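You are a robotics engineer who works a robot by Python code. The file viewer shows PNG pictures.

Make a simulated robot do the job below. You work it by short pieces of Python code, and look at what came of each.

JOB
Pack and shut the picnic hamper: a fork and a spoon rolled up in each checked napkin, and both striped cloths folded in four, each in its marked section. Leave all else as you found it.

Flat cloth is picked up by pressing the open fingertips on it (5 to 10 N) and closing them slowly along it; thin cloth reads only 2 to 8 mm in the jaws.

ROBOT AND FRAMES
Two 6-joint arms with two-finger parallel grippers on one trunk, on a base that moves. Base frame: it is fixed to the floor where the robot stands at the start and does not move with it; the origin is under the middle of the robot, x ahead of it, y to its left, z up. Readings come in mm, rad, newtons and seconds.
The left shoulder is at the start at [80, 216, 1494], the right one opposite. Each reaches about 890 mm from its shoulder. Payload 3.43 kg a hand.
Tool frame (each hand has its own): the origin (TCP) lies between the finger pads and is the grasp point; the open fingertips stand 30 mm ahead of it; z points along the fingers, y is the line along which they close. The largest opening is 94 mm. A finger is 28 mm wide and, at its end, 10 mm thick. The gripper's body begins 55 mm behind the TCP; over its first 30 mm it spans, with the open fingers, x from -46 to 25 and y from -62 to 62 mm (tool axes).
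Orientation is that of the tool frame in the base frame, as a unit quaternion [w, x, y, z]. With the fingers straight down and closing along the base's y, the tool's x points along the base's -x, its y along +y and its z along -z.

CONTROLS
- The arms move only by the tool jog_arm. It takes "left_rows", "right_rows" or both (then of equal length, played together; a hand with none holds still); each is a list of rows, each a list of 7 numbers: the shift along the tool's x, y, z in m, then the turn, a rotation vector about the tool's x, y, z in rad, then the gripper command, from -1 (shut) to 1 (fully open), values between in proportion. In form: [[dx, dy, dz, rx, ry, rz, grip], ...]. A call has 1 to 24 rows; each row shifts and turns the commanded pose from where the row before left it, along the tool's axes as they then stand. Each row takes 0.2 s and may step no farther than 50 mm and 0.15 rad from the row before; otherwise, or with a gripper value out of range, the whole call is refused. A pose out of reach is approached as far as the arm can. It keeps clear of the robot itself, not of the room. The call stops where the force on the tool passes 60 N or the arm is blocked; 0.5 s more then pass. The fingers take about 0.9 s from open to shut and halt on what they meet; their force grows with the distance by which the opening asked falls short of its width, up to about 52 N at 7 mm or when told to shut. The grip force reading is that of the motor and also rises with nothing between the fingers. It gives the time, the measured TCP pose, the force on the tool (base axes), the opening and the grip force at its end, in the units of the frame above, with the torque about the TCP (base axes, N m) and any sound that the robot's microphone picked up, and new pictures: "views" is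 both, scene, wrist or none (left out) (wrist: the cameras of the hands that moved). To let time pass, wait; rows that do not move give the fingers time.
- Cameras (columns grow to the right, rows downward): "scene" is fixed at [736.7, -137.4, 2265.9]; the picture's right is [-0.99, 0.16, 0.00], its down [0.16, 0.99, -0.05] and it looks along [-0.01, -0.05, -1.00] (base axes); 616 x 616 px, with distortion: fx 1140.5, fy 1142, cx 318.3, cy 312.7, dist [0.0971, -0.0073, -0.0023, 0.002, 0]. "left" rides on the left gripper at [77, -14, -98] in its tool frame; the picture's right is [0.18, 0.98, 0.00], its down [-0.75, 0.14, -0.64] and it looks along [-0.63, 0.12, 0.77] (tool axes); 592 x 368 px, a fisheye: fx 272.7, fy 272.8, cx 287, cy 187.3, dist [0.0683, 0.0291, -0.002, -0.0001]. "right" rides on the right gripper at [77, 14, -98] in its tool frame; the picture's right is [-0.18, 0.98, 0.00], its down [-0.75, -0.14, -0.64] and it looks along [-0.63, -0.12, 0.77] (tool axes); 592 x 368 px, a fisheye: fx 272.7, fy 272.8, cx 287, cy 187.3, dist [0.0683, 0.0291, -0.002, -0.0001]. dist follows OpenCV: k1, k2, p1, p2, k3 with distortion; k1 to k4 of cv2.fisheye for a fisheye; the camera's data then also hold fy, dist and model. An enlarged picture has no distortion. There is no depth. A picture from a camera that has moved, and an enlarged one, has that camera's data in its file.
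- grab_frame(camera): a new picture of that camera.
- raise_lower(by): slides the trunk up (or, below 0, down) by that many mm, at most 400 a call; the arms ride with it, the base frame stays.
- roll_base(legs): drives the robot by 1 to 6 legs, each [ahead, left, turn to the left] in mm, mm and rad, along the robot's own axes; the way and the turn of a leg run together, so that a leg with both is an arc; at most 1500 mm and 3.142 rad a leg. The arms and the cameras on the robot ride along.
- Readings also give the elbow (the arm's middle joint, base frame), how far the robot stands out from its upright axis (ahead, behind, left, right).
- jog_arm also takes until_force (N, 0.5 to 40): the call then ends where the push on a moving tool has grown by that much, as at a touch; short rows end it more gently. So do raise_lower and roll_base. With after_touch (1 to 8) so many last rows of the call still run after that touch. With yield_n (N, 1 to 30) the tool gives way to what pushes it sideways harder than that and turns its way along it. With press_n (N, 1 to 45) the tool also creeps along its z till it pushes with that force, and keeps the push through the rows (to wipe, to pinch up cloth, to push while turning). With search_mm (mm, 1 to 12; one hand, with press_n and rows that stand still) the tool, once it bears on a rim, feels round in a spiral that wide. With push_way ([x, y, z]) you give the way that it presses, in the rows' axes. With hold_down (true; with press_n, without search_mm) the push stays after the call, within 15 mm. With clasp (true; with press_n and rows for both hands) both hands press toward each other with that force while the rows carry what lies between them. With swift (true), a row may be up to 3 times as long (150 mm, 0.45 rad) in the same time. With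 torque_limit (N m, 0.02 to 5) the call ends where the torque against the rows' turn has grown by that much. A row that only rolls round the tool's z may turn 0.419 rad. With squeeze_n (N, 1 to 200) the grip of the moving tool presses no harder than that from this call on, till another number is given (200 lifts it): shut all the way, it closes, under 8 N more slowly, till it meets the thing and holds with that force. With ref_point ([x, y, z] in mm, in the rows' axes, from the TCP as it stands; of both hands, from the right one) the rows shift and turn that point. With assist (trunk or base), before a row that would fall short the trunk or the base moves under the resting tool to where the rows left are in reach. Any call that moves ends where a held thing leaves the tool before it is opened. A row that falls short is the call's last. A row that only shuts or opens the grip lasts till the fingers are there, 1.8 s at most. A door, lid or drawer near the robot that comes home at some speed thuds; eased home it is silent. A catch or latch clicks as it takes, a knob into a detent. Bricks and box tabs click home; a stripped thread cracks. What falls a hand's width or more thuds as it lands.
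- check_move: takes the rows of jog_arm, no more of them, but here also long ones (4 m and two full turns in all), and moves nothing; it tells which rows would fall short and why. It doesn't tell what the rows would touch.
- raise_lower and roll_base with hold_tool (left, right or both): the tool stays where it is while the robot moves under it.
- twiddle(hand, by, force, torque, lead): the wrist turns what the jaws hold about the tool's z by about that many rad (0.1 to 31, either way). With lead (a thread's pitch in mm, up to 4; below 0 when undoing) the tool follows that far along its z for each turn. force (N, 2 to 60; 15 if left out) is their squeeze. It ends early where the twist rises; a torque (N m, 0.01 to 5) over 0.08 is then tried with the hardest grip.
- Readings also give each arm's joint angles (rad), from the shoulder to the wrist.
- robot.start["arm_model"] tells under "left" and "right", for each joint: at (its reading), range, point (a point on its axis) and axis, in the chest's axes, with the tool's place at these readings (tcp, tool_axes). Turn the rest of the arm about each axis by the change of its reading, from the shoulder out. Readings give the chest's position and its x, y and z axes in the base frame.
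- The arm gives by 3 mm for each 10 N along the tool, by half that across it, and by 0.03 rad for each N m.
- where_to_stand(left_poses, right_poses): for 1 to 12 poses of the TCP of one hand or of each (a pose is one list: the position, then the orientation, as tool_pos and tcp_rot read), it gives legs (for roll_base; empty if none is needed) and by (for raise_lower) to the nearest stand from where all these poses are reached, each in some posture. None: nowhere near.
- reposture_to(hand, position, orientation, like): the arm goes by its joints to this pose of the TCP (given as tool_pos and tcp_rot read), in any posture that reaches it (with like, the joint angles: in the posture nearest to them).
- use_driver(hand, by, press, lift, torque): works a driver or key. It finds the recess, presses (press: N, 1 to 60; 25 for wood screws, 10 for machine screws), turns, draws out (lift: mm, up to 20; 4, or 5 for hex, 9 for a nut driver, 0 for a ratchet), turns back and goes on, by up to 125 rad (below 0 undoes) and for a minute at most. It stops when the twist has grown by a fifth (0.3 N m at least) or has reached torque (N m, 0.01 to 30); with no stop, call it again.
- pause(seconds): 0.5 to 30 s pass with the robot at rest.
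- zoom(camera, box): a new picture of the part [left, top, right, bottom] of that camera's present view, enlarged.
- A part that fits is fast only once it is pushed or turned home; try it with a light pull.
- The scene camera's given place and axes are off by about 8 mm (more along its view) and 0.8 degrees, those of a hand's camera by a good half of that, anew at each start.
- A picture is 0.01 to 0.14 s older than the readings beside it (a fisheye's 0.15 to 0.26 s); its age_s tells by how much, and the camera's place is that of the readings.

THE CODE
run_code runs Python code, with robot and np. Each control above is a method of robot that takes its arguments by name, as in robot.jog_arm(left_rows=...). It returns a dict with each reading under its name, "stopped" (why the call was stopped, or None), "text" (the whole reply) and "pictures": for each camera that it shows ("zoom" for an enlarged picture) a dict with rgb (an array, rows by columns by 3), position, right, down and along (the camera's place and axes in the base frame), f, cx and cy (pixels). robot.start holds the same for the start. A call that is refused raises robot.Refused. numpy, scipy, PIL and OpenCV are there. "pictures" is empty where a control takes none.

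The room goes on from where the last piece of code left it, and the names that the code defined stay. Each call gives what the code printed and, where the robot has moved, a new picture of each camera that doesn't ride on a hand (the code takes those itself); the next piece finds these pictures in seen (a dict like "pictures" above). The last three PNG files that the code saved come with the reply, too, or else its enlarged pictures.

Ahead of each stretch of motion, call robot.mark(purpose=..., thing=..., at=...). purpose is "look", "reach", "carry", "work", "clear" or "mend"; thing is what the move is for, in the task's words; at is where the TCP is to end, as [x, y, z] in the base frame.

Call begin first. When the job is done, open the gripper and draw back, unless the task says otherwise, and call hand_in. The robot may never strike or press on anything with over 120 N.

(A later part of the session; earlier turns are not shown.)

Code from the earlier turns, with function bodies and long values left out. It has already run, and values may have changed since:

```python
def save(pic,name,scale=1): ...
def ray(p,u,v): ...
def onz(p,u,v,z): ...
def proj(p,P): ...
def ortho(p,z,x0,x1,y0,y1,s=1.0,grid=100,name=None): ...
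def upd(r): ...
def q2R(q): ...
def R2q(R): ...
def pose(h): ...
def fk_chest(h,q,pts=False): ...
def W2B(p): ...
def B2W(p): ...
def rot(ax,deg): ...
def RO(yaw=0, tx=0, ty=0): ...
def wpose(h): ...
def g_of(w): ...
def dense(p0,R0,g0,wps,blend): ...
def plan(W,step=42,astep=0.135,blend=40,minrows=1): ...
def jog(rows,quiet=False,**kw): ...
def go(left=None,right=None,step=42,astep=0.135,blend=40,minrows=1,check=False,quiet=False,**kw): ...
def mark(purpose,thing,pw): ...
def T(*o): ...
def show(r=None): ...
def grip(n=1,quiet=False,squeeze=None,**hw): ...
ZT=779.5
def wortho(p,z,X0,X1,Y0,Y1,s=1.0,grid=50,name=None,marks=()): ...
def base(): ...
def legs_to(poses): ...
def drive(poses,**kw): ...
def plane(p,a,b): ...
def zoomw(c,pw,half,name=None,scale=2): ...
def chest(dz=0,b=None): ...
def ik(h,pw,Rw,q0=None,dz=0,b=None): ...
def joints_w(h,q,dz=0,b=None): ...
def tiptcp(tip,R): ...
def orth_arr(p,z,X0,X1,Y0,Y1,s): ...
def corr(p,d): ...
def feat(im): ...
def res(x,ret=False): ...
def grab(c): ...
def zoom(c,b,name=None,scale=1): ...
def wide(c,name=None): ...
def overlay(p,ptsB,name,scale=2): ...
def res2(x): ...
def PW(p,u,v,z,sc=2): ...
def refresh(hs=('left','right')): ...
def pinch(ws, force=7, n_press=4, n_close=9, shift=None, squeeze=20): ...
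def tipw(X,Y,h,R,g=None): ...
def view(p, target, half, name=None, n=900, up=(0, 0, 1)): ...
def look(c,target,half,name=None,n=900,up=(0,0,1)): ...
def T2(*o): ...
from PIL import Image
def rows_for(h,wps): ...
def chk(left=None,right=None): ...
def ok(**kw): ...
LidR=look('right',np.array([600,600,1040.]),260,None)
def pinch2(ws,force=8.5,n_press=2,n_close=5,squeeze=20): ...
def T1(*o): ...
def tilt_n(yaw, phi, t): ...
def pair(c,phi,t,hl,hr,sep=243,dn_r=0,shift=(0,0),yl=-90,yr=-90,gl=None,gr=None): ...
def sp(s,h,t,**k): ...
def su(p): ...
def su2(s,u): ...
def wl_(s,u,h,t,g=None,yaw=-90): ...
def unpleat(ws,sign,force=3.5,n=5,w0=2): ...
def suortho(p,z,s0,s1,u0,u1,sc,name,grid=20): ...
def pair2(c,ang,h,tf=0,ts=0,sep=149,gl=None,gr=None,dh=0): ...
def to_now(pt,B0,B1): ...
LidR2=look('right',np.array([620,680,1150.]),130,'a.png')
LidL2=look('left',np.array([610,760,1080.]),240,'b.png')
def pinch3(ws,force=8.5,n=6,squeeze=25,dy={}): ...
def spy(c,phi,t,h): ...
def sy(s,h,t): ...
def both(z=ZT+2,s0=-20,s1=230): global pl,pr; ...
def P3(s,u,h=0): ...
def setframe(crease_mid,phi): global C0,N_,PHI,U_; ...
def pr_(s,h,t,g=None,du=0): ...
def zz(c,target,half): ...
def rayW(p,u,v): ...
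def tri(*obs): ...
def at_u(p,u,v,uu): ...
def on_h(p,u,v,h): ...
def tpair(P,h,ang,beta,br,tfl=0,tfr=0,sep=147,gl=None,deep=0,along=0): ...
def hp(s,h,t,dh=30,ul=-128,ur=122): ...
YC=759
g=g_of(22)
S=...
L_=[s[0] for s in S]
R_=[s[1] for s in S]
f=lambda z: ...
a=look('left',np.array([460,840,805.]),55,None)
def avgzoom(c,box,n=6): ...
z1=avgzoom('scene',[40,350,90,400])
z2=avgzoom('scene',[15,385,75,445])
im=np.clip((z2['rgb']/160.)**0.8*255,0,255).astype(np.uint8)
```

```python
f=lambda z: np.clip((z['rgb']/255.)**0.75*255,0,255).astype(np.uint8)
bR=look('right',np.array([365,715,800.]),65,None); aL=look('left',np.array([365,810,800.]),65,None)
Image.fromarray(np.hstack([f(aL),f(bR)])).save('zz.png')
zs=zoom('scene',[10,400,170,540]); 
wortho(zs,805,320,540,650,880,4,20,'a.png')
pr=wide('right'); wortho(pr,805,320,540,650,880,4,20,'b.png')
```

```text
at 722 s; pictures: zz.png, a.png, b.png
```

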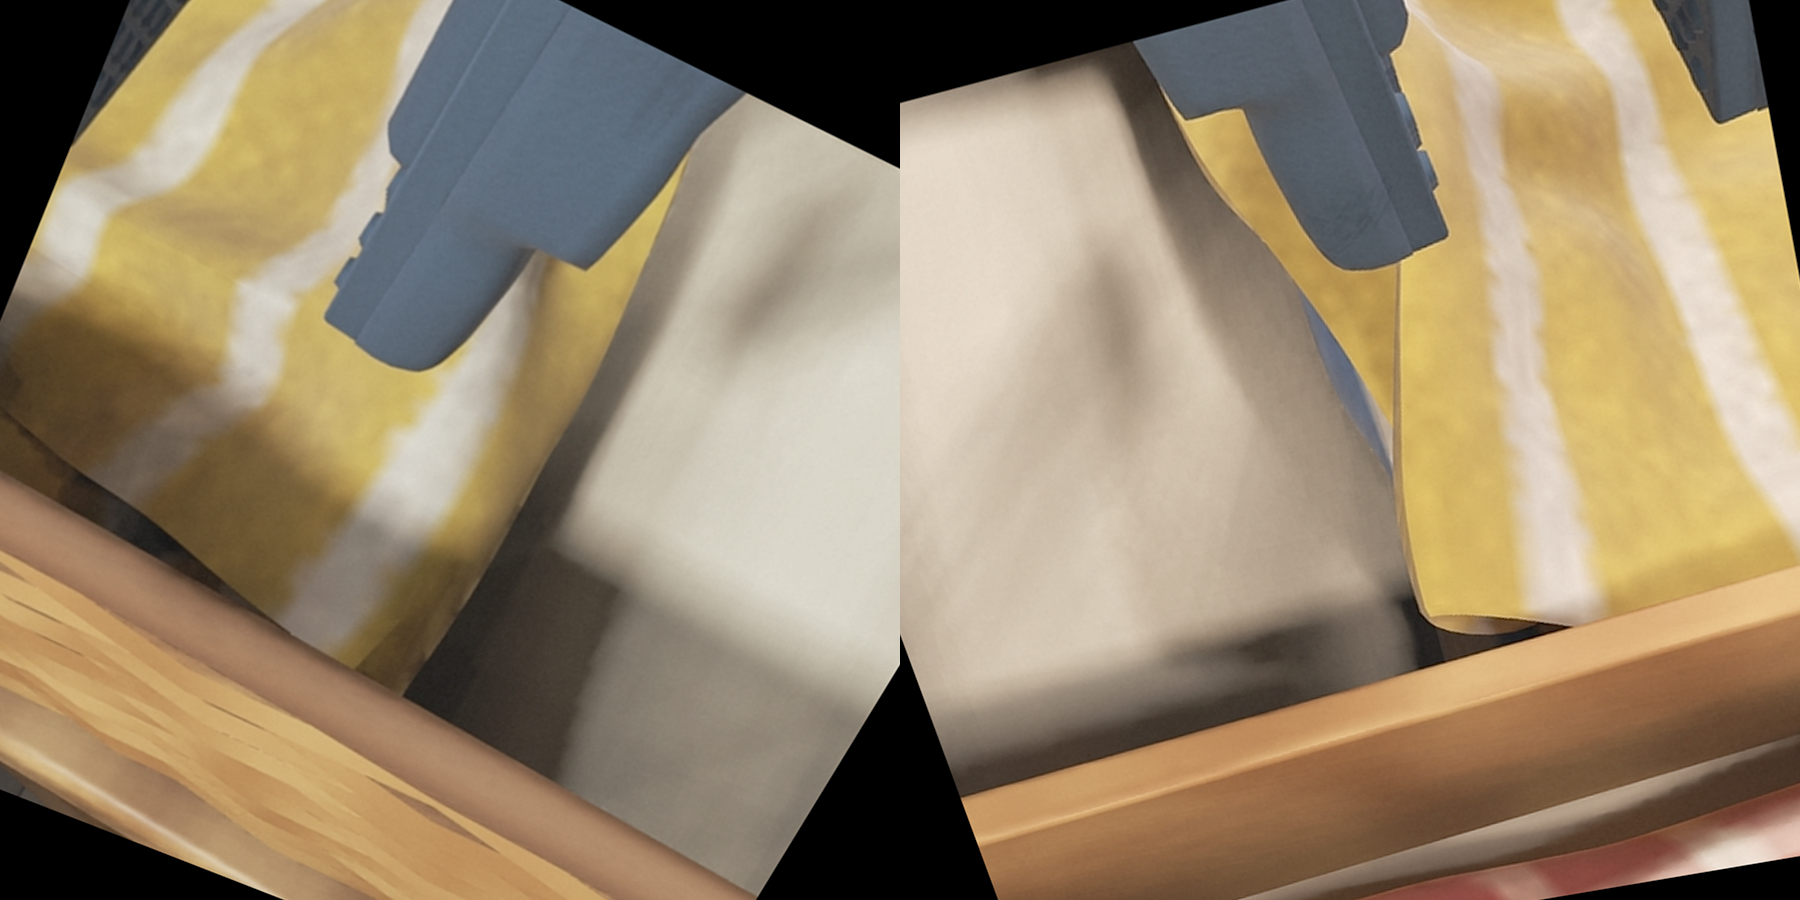

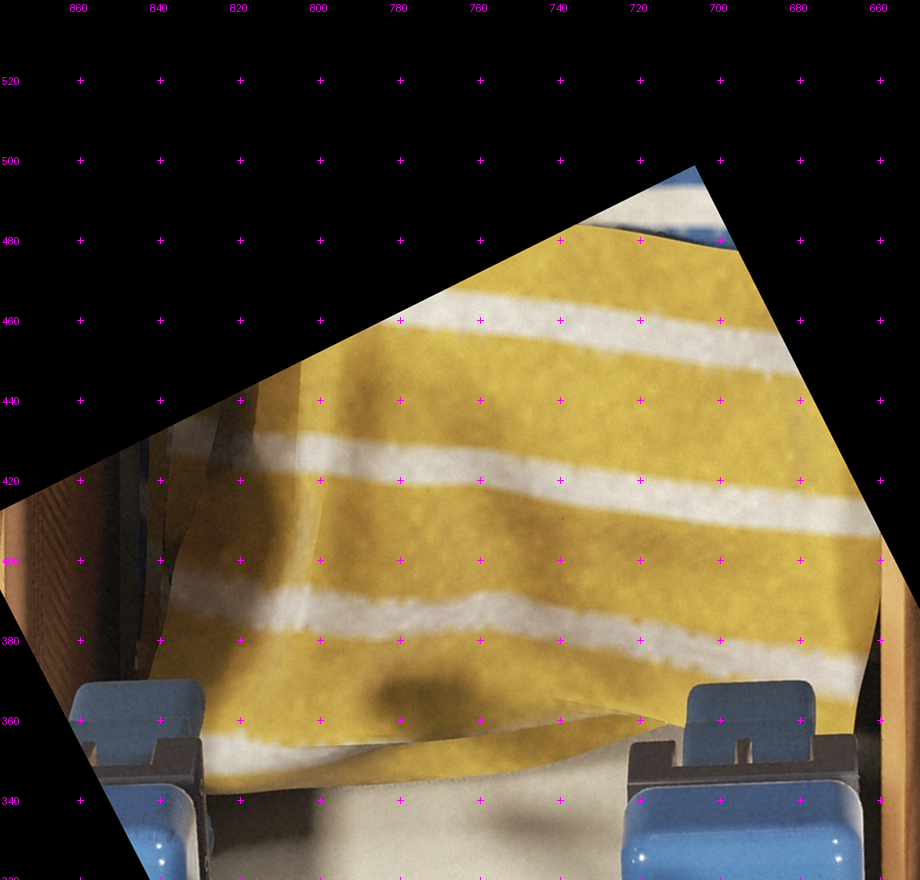

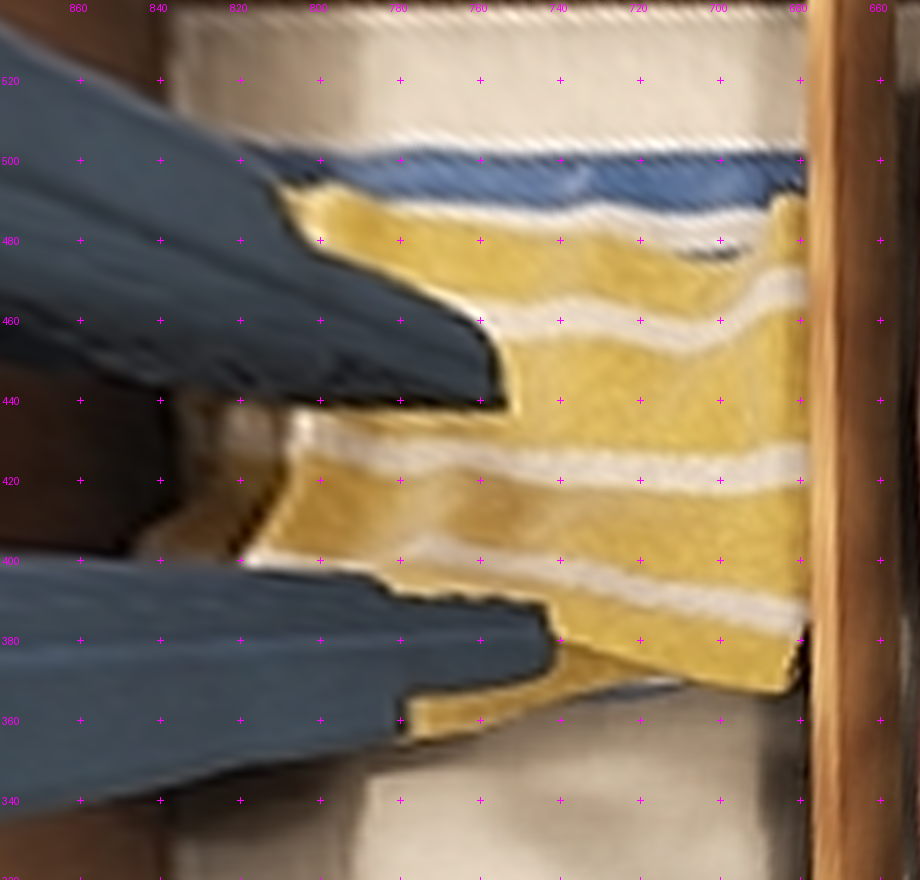

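```python
q=z1['rgb'].shape[0]/1200
for nm,u,v in [('4th corner',450,597),('4th stripe',345,850),('3rd corner',855,130),('3rd stripe',725,385),('2nd stripe1',850,430),('2nd stripe2',430,1070)]:
    print(nm,PW(z1,u*q,v*q,800,sc=1).round(1))
q=z2['rgb'].shape[0]/1000
for nm,u,v in [('4th stripe2',400,480),('top stripe3',470,600),('top stripe2',800,210)]:
    print(nm,PW(z2,u*q,v*q,800,sc=1).round(1))
zs=zoom('scene',[0,320,200,520]); wortho(zs,803,320,540,650,880,4,20,'a.png')
```

```text
4th corner [452.4 842.9 800. ]
4th stripe [437.9 841.7 800. ]
3rd corner [484.1 834.9 800. ]
3rd stripe [468.9 834.9 800. ]
2nd stripe1 [469.8 827.8 800. ]
2nd stripe2 [429.6 832.3 800. ]
4th stripe2 [397.3 842.6 800. ]
top stripe3 [391.5 833.6 800. ]
top stripe2 [429.2 824.6 800. ]
at 722 s; pictures: a.png
```

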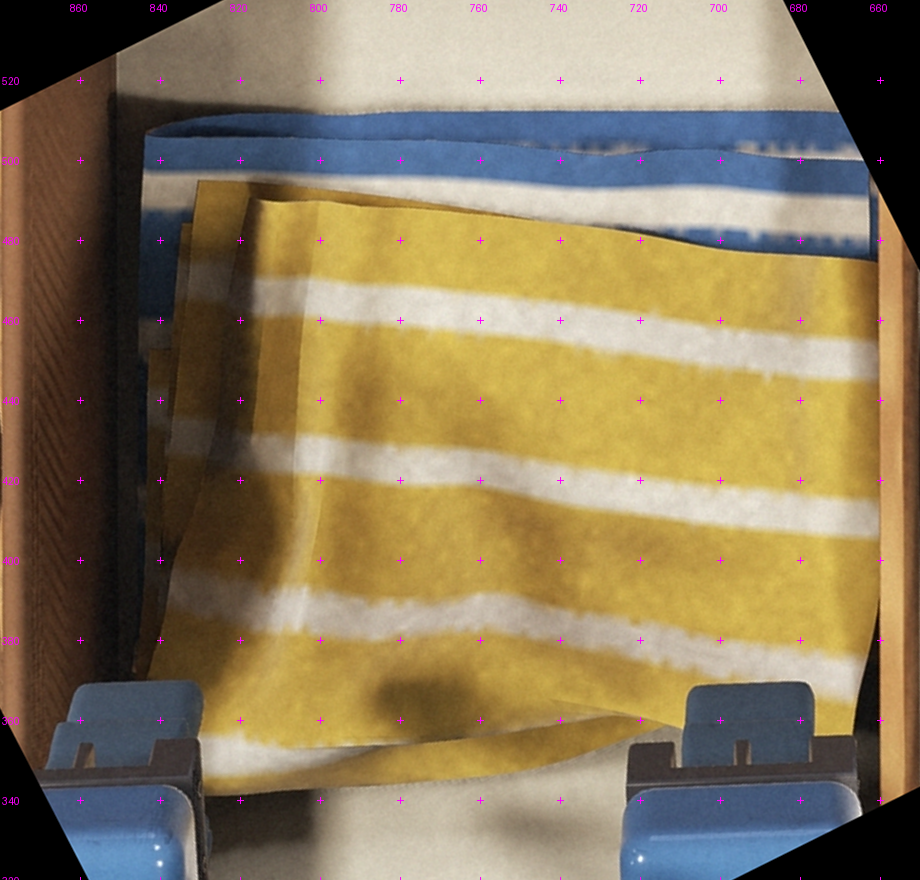

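```python
ZH=zoom('scene',[160,215,270,325]); Image.fromarray(ZH['rgb']).resize((1184,1184),Image.LANCZOS).save('a.png')
print(ZH['rgb'].shape, LidR['rgb'].shape, LidR2['rgb'].shape, LidL2['rgb'].shape)
Image.fromarray(np.hstack([LidR['rgb'],LidR2['rgb']])).save('b.png')
Image.fromarray(LidL2['rgb']).save('c.png')
for p in (LidR,LidR2,LidL2,ZH): print(B2W(np.array(p['position'])).round())
```

```text
(616, 616, 3) (900, 900, 3) (900, 900, 3) (900, 900, 3)
[ 284. -109. 1212.]
[ 455.  593. 1104.]
[ 436.  895. 1123.]
[ 600.  546. 2266.]
at 722 s; pictures: a.png, b.png, c.png
```

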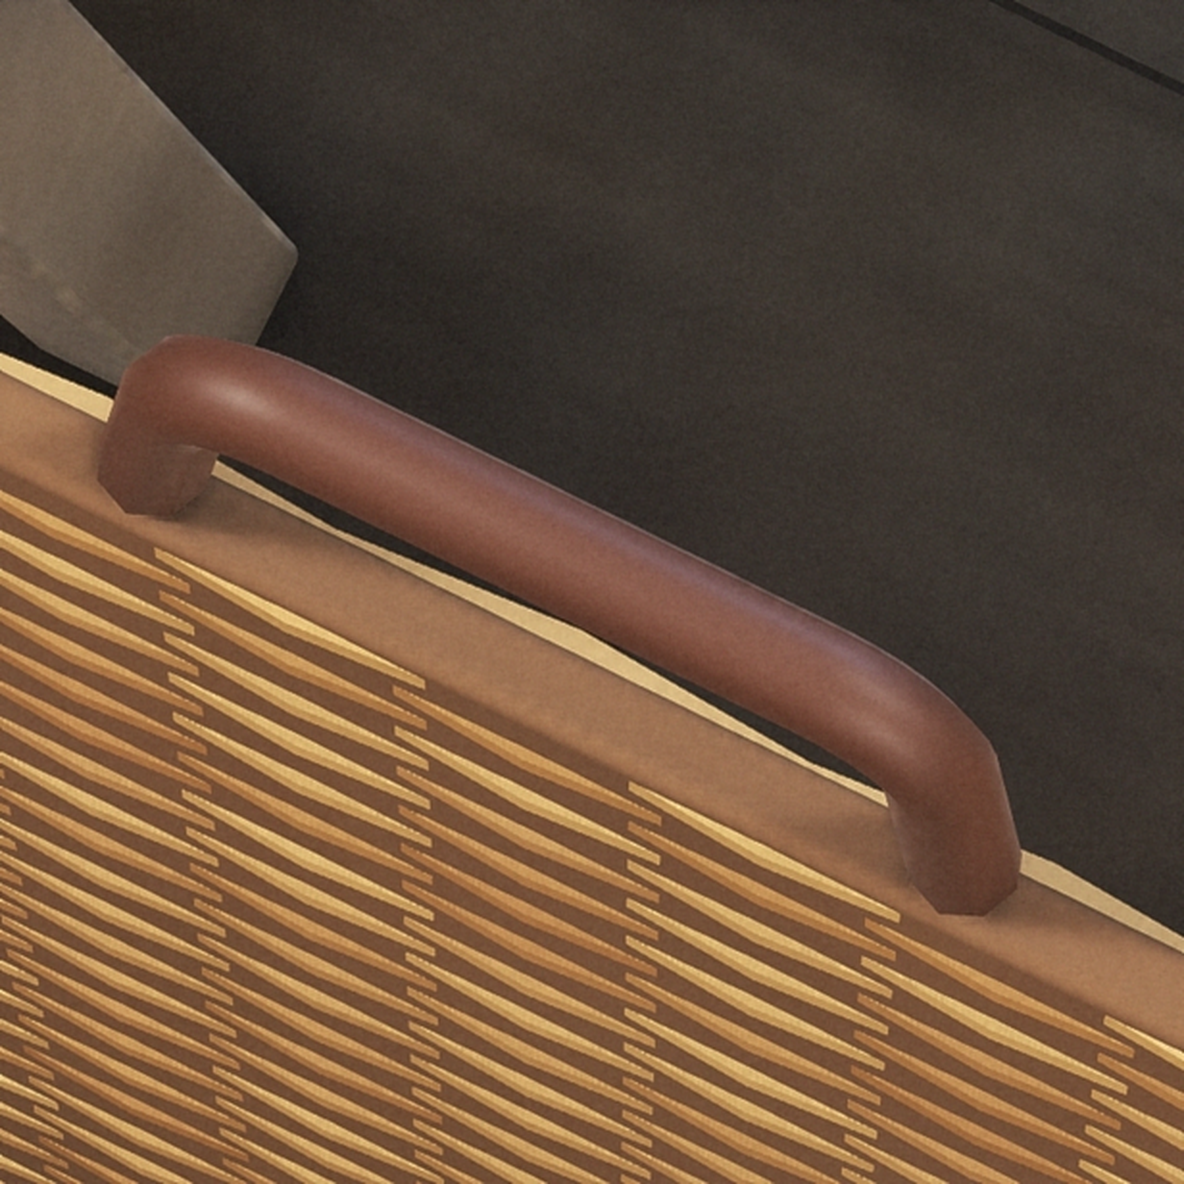

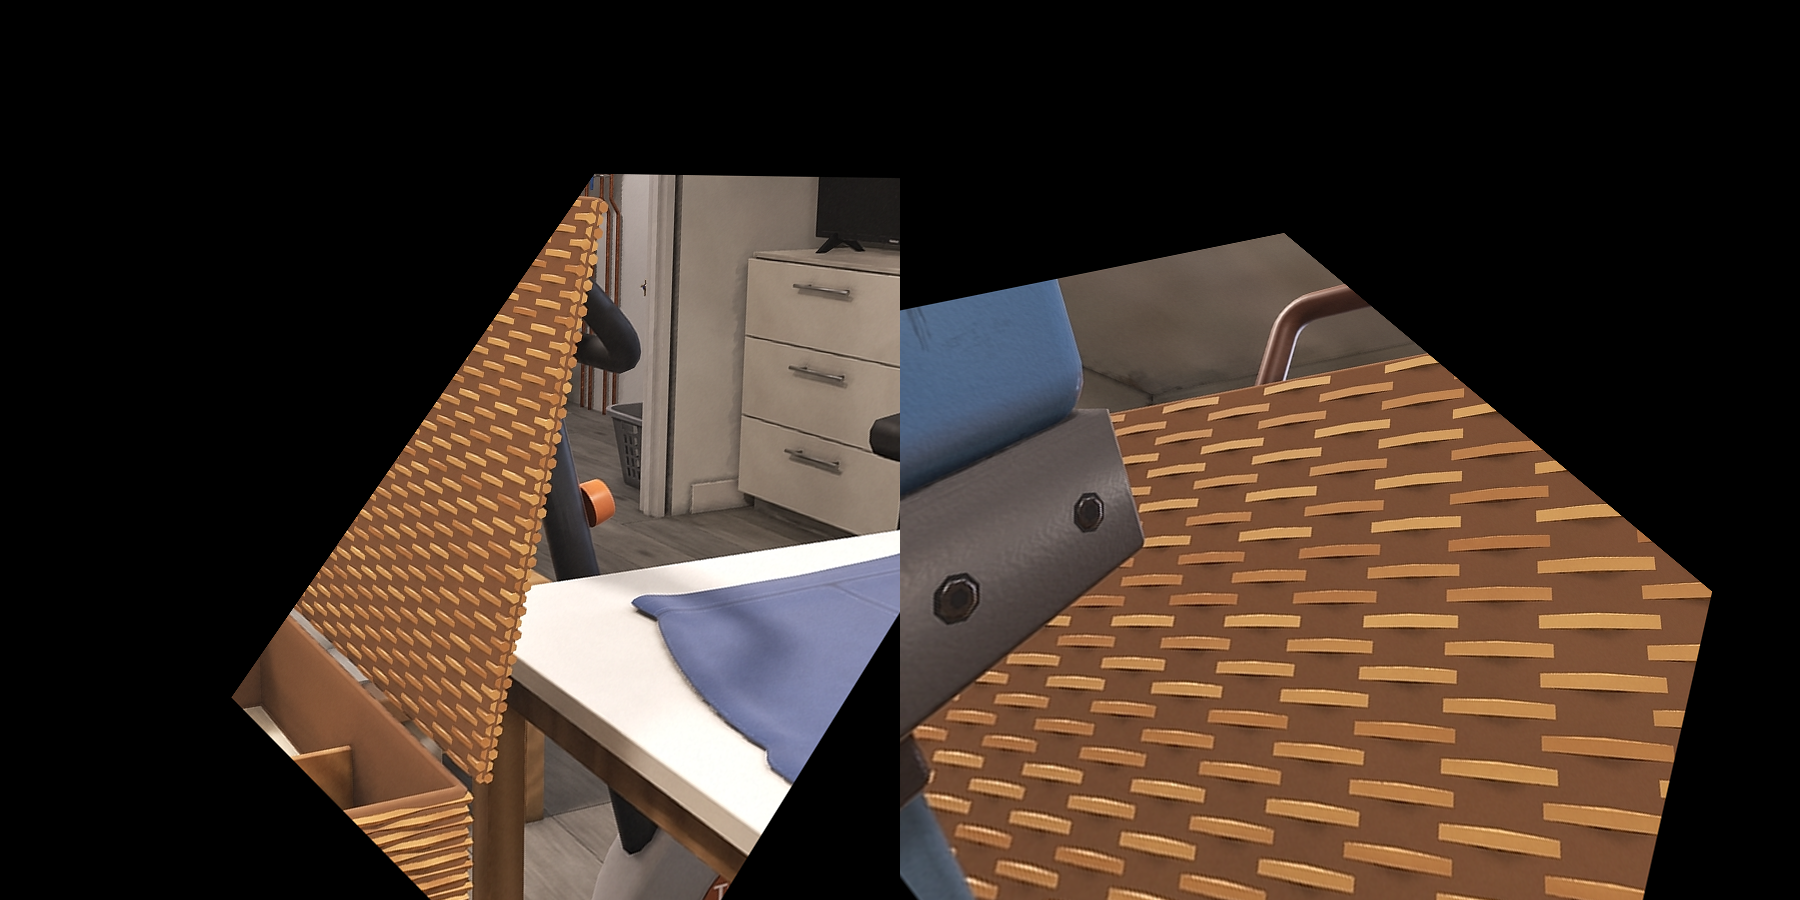

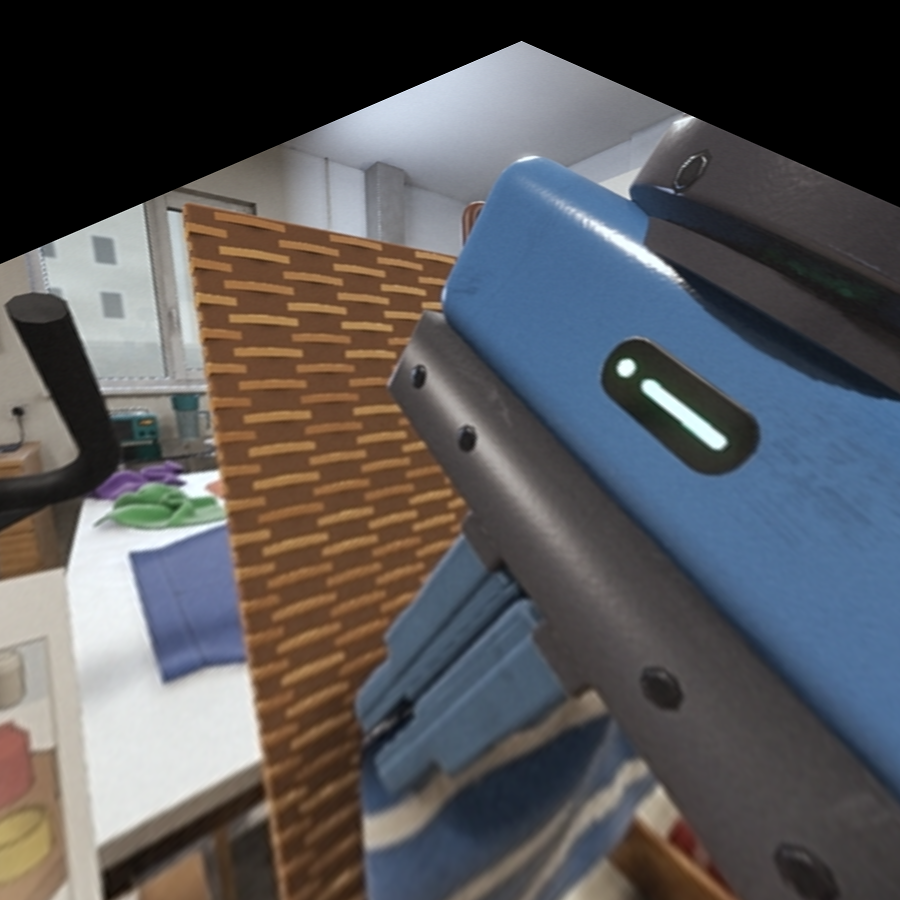

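```python
q=616/1184
x,e=tri((ZH,185*q,390*q),(LidR2,1297-900,316)); print('bend L',x.round(1),e); HB=x
S0=wide('scene')
x,e=tri((S0,69/2,381/2),(LidL2,186,205)); print('top left',x.round(1),e)
zr=zoom('scene',[360,340,410,390]); zl=zoom('scene',[15,170,65,220])
Image.fromarray(np.hstack([zl['rgb'],zr['rgb']])).save('a.png')
x,e=tri((S0,779/2,730/2),(LidR,602,200)); print('top right',x.round(1),e)
def at_Y(p,u,v,Y):
    o,d=rayW(p,u,v); return (o+d*(Y-o[1])/d[1]).round(1)
for Y in (494,498):
    print(Y,'bottom',at_Y(LidR,484,783,Y),'top',at_Y(LidR,602,200,Y),'mid',at_Y(LidR,546,490,Y),'rim back corner',at_Y(LidR,468,792,Y))
for nm,u,v,dz in [('bar mid',560,555,0),('bend R',940,750,0),('foot L',155,470,-30),('foot R',962,865,-30),('bar top edge',580,505,0),('bar low edge',540,600,0)]:
    print(nm,PW(ZH,u*q,v*q,HB[2]+dz,sc=1).round(1))
```

```text
bend L [ 644.1  714.4 1209.6] [0.3, 0.3]
top left [ 636.2  866.  1183.7] [1.2, 1.2]
top right [ 636.   491.  1185.6] [2.1, 2.1]
494 bottom [572.2 494.  884.7] top [ 635.3  494.  1185.3] mid [ 606.4  494.  1039.9] rim back corner [563.  494.  881.5]
498 bottom [574.2 498.  882.5] top [ 637.7  498.  1185.2] mid [ 608.5  498.  1038.8] rim back corner [564.8 498.  879.3]
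bar mid [ 646.   678.7 1209.6]
bend R [ 645.5  641.8 1209.6]
foot L [ 638.   718.1 1179.6]
foot R [ 638.5  638.2 1179.6]
bar top edge [ 650.6  679.1 1209.6]
bar low edge [ 641.7  678.5 1209.6]
at 722 s; pictures: a.png
```

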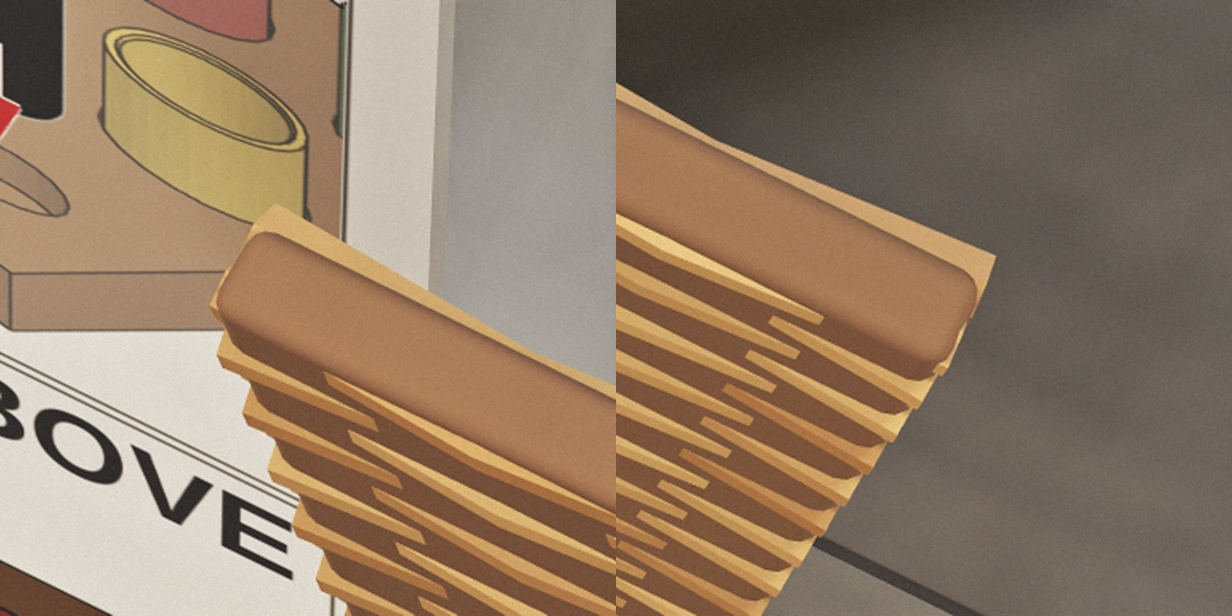

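```python
BAR=np.array([646.,680,1212]); HG=np.array([571.,881.5]); TF=55
RL=tilt_n(-90,0,TF); zt=RL[:,2]; print(zt.round(2),RL[:,1].round(2))
def lpose(tip,R=None,g=None): R=RL if R is None else R; return tipw(tip[0],tip[1],tip[2]-ZT,R,g)
Lw=[tipw(385,820,200,tilt_n(-90,0,22),g_of(22)),tipw(470,745,350,tilt_n(-90,0,42),g_of(22)),lpose(BAR-42*zt,g=g_of(22))]
Rw=[tipw(360,650,175,tilt_n(90,0,18),g_of(40)),tipw(290,470,215,tilt_n(90,0,20),g_of(70)),tipw(200,300,220,tilt_n(90,0,22),1.0)]
if ok(left=Lw,right=Rw,step=38):
    mark('reach','hamper lid handle',BAR-16*zt)
    go(left=Lw,right=Rw,step=38)
    upd(robot.pause(seconds=0.5))
    HL=look('left',BAR+np.array([0,0,-8.]),60,None); Image.fromarray(HL['rgb']).save('a.png')
    ZH2=zoom('scene',[160,215,270,325]); Image.fromarray(ZH2['rgb']).resize((1184,1184),Image.LANCZOS).save('b.png')
    zs=zoom('scene',[0,270,350,616]); Image.fromarray(zs['rgb']).resize((1100,1100),Image.LANCZOS).save('c.png')
```

```text
[ 0.82  0.   -0.57] [0.57 0.   0.82]
13 right hand would fall short: row 7, 8, 9, 11 (row 7: joint 5 at its end (1 is at the shoulder); short by 13.0 mm and 0.0 rad; the last pose is in reach with the trunk moved by 50.0 mm; with assist the robot looks for a place from which the rows are in reach)
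at 722 s; pictures: scene
```

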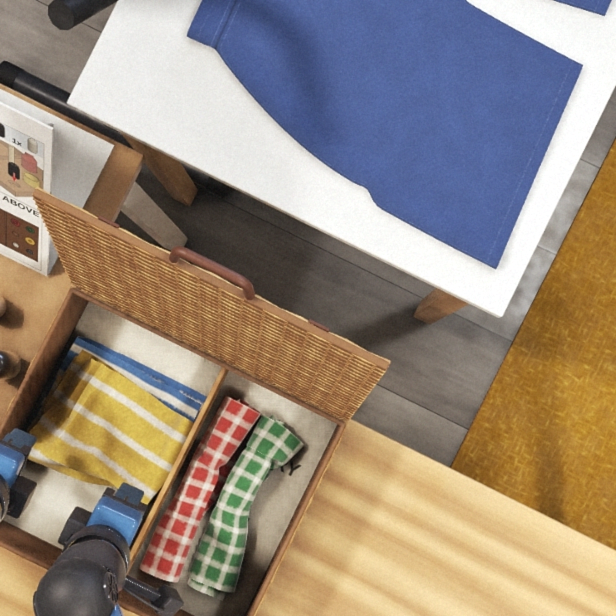

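```python
for hh,t1 in ((165,30),(150,34),(140,38)):
    Rw=[tipw(365,650,150,tilt_n(90,0,22),g_of(40)),tipw(320,470,hh,tilt_n(90,0,t1),g_of(70)),tipw(250,270,hh,tilt_n(90,0,t1),1.0)]
    if ok(left=Lw,right=Rw,step=38):
        mark('reach','hamper lid handle',BAR-16*zt)
        go(left=Lw,right=Rw,step=38)
        upd(robot.pause(seconds=0.5))
        HL=look('left',BAR+np.array([0,0,-8.]),60,None); Image.fromarray(HL['rgb']).save('a.png')
        ZH2=zoom('scene',[160,215,270,325]); Image.fromarray(ZH2['rgb']).resize((1184,1184),Image.LANCZOS).save('b.png')
        zs=zoom('scene',[0,270,350,616]); Image.fromarray(zs['rgb']).resize((1100,1100),Image.LANCZOS).save('c.png')
        break
```

```text
13 every row is in reach
t=724.8 | l W[ 588.1  679.7 1252.4] z[ 0.82  0.   -0.58] w=23.1 gf=0.1 F=[-0.4  1.7  1.7] | r W[235.5 270.8 972.5] z[ 0.5  -0.   -0.87] w=93.8 gf=0.2 F=[-5.3  1.6  0.4]
at 725 s; pictures: scene, a.png, b.png, c.png
```

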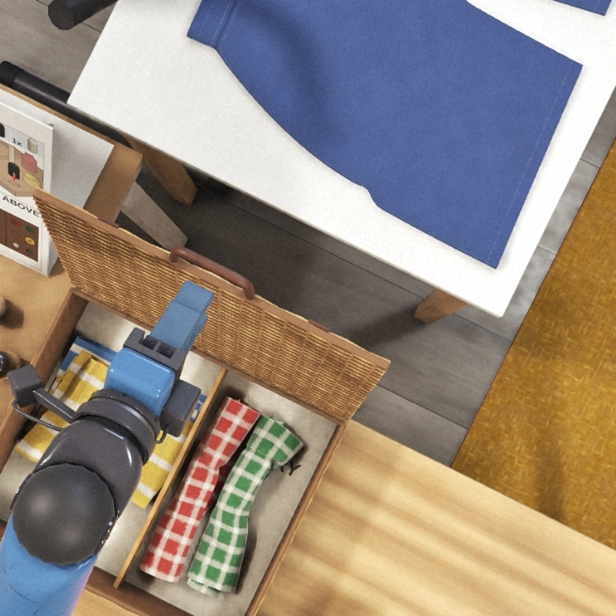

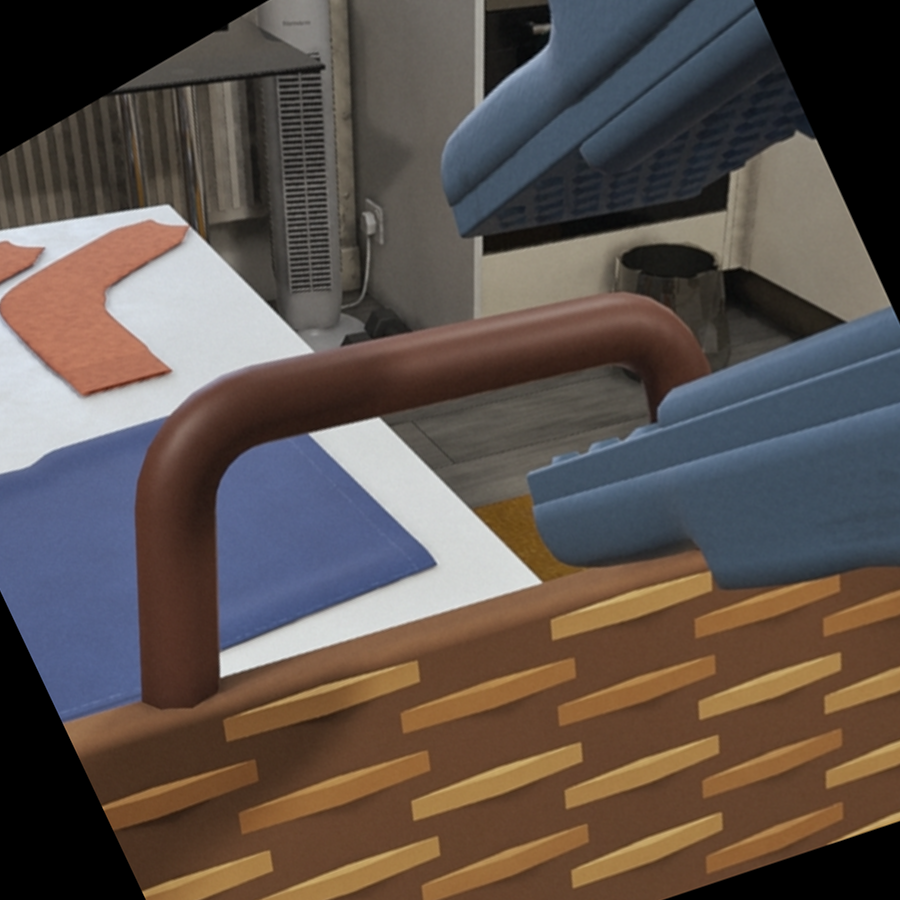

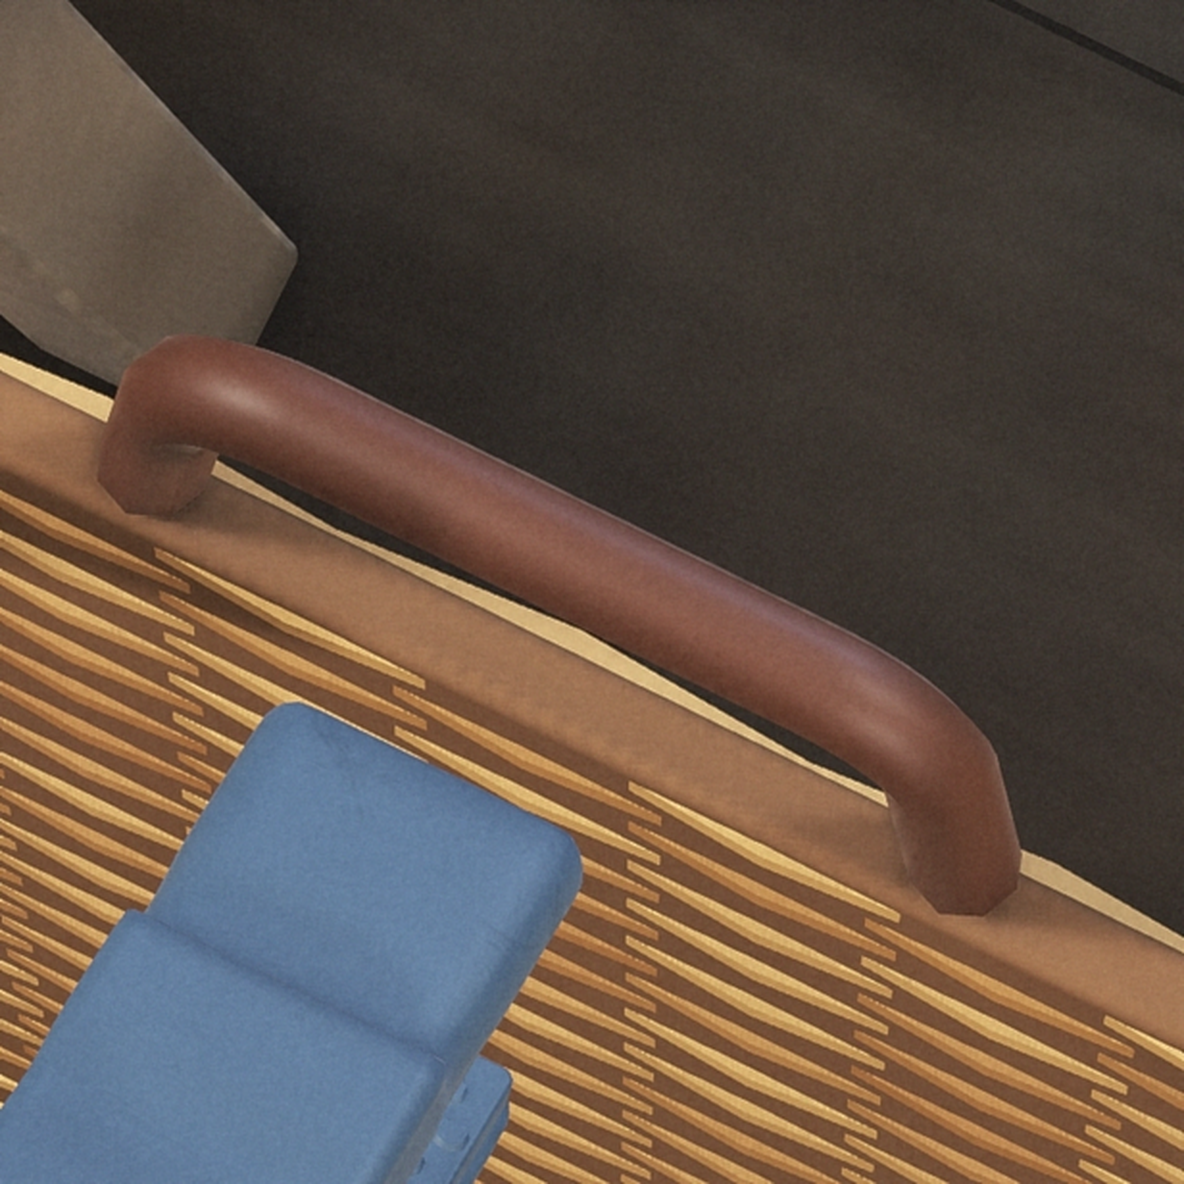

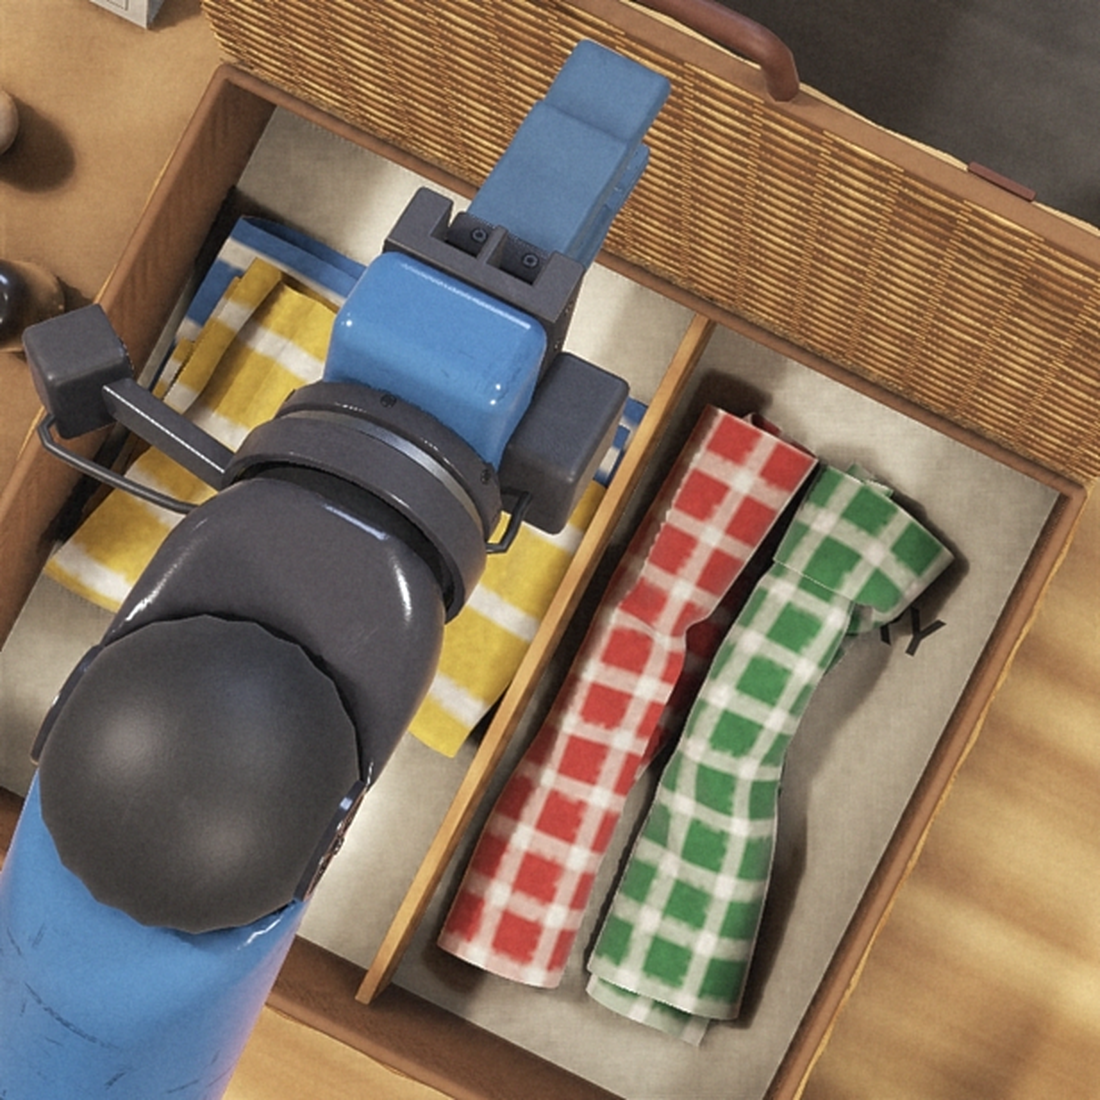

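```python
print(wpose('left'))
print(BAR, HG)
```

```text
(array([ 588.1717483,  679.4528052, 1252.4      ]), array([[-0.00263614,  0.57507901,  0.81809363],
       [ 0.99999367,  0.00346992,  0.00078309],
       [-0.00238838,  0.81809052, -0.57508452]]))
[ 646.  680. 1212.] [571.  881.5]
at 725 s; pictures: none, as the robot has not moved
```

```python
HL=look('left',BAR,70,'hl.png')
ZH2=zoomw('scene',BAR,70,'zh2.png')
p=grab('left')
from PIL import Image
Image.fromarray(p['rgb']).resize((1184,736),Image.LANCZOS).save('lraw.png')
```

```text
at 725 s; pictures: hl.png, zh2.png, lraw.png
```

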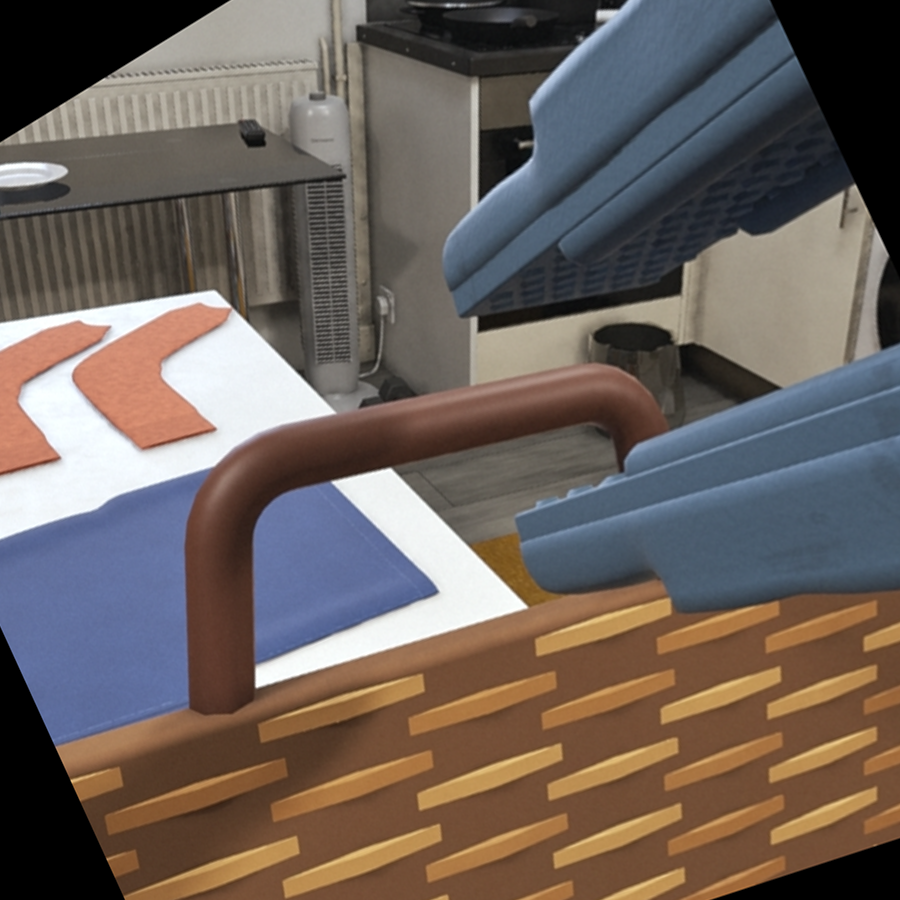

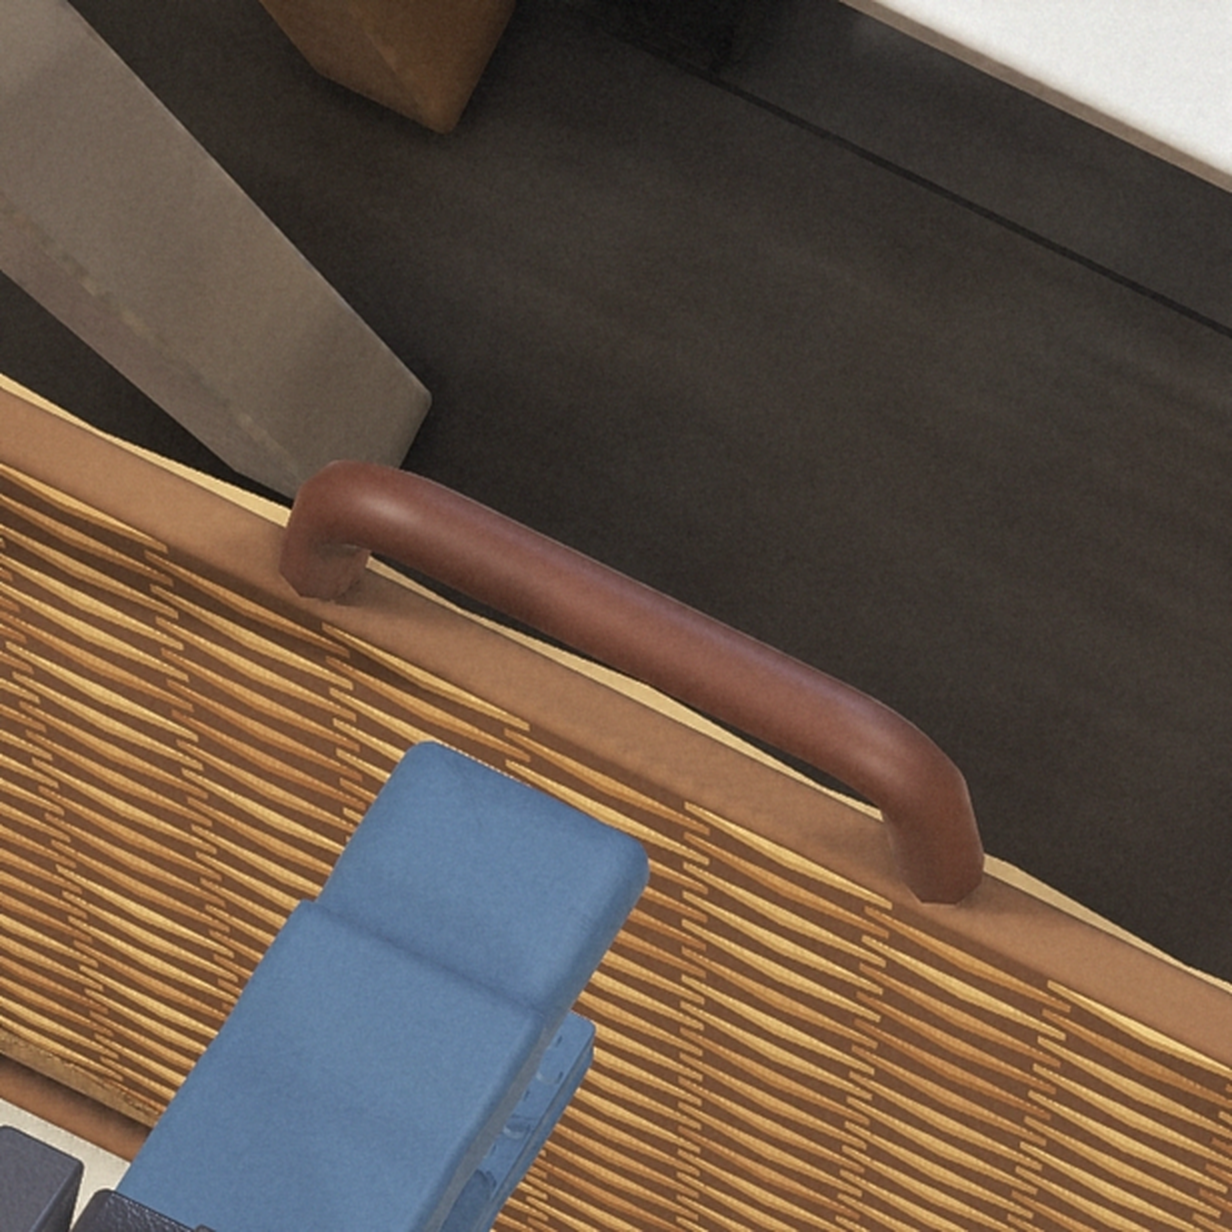

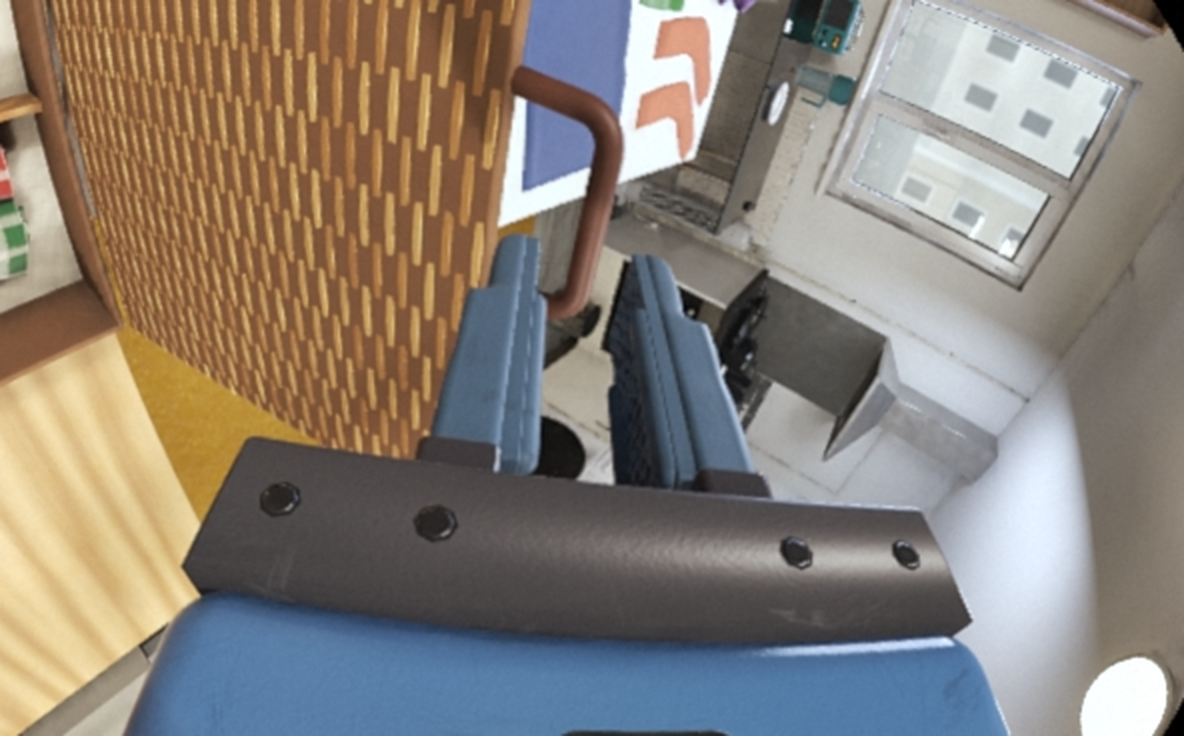

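```python
print(ZH2['rgb'].shape)
p0,R0=wpose('left')
for nm,a,b in [('Lbend',(222,462),(335,487)),('Rbend',(635,382),(938,775)),('Lfoot',(221,703),(322,572)),('mid',(470,412),(640,630))]:
    x,res=tri((HL,*a),(ZH2,b[0]/2,b[1]/2))
    print(nm,x.round(1),res,'tool',(R0.T@(x-p0)).round(1))
# finger tips check
for nm,pt in [('upper tip',[0,11.5+5,30]),('lower tip',[0,-11.5-5,30])]:
    w=p0+R0@np.array(pt)
    print(nm,w.round(1),np.array(proj(ZH2,W2B(w))).round()*2,np.array(proj(HL,W2B(w))).round())
# plane of the bar seen from the hand camera
o,d1=rayW(HL,290,450); _,d2=rayW(HL,590,393)
n=np.cross(d1,d2); n/=np.linalg.norm(n); print(o,n)
for X in (636,641,646,651,656):
    for d in (d1,d2):
        t=(X-o[0])/d[0]; print(X,(o+t*d).round(1),end=' | ')
    print()
```

```text
(616, 616, 3)
Lbend [ 645.2  715.3 1218.1] [0.8, 0.8] tool [35.8  4.9 66.4]
Rbend [ 647.8  641.7 1215.2] [2.4, 2.4] tool [-37.8   3.7  70.2]
Lfoot [ 637.8  719.3 1182.4] [2.2, 2.2] tool [ 39.9 -28.6  80.9]
mid [ 645.8  676.7 1217.9] [0.1, 0.1] tool [-2.8  4.9 67. ]
upper tip [ 622.2  679.5 1248.6] [494. 786.] [537. 263.]
lower tip [ 603.2  679.4 1221.6] [444. 958.] [608. 517.]
[ 497.11975162  753.4866251  1293.98291239] [-0.452346    0.01518039 -0.89171332]
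636 [ 636.   709.  1222.8] | 636 [ 636.   661.3 1222. ] | 
641 [ 641.   707.4 1220.2] | 641 [ 641.   658.  1219.4] | 
646 [ 646.   705.8 1217.6] | 646 [ 646.   654.7 1216.8] | 
651 [ 651.   704.2 1215.1] | 651 [ 651.   651.4 1214.2] | 
656 [ 656.   702.6 1212.5] | 656 [ 656.   648.  1211.6] |
at 725 s; pictures: none, as the robot has not moved
```

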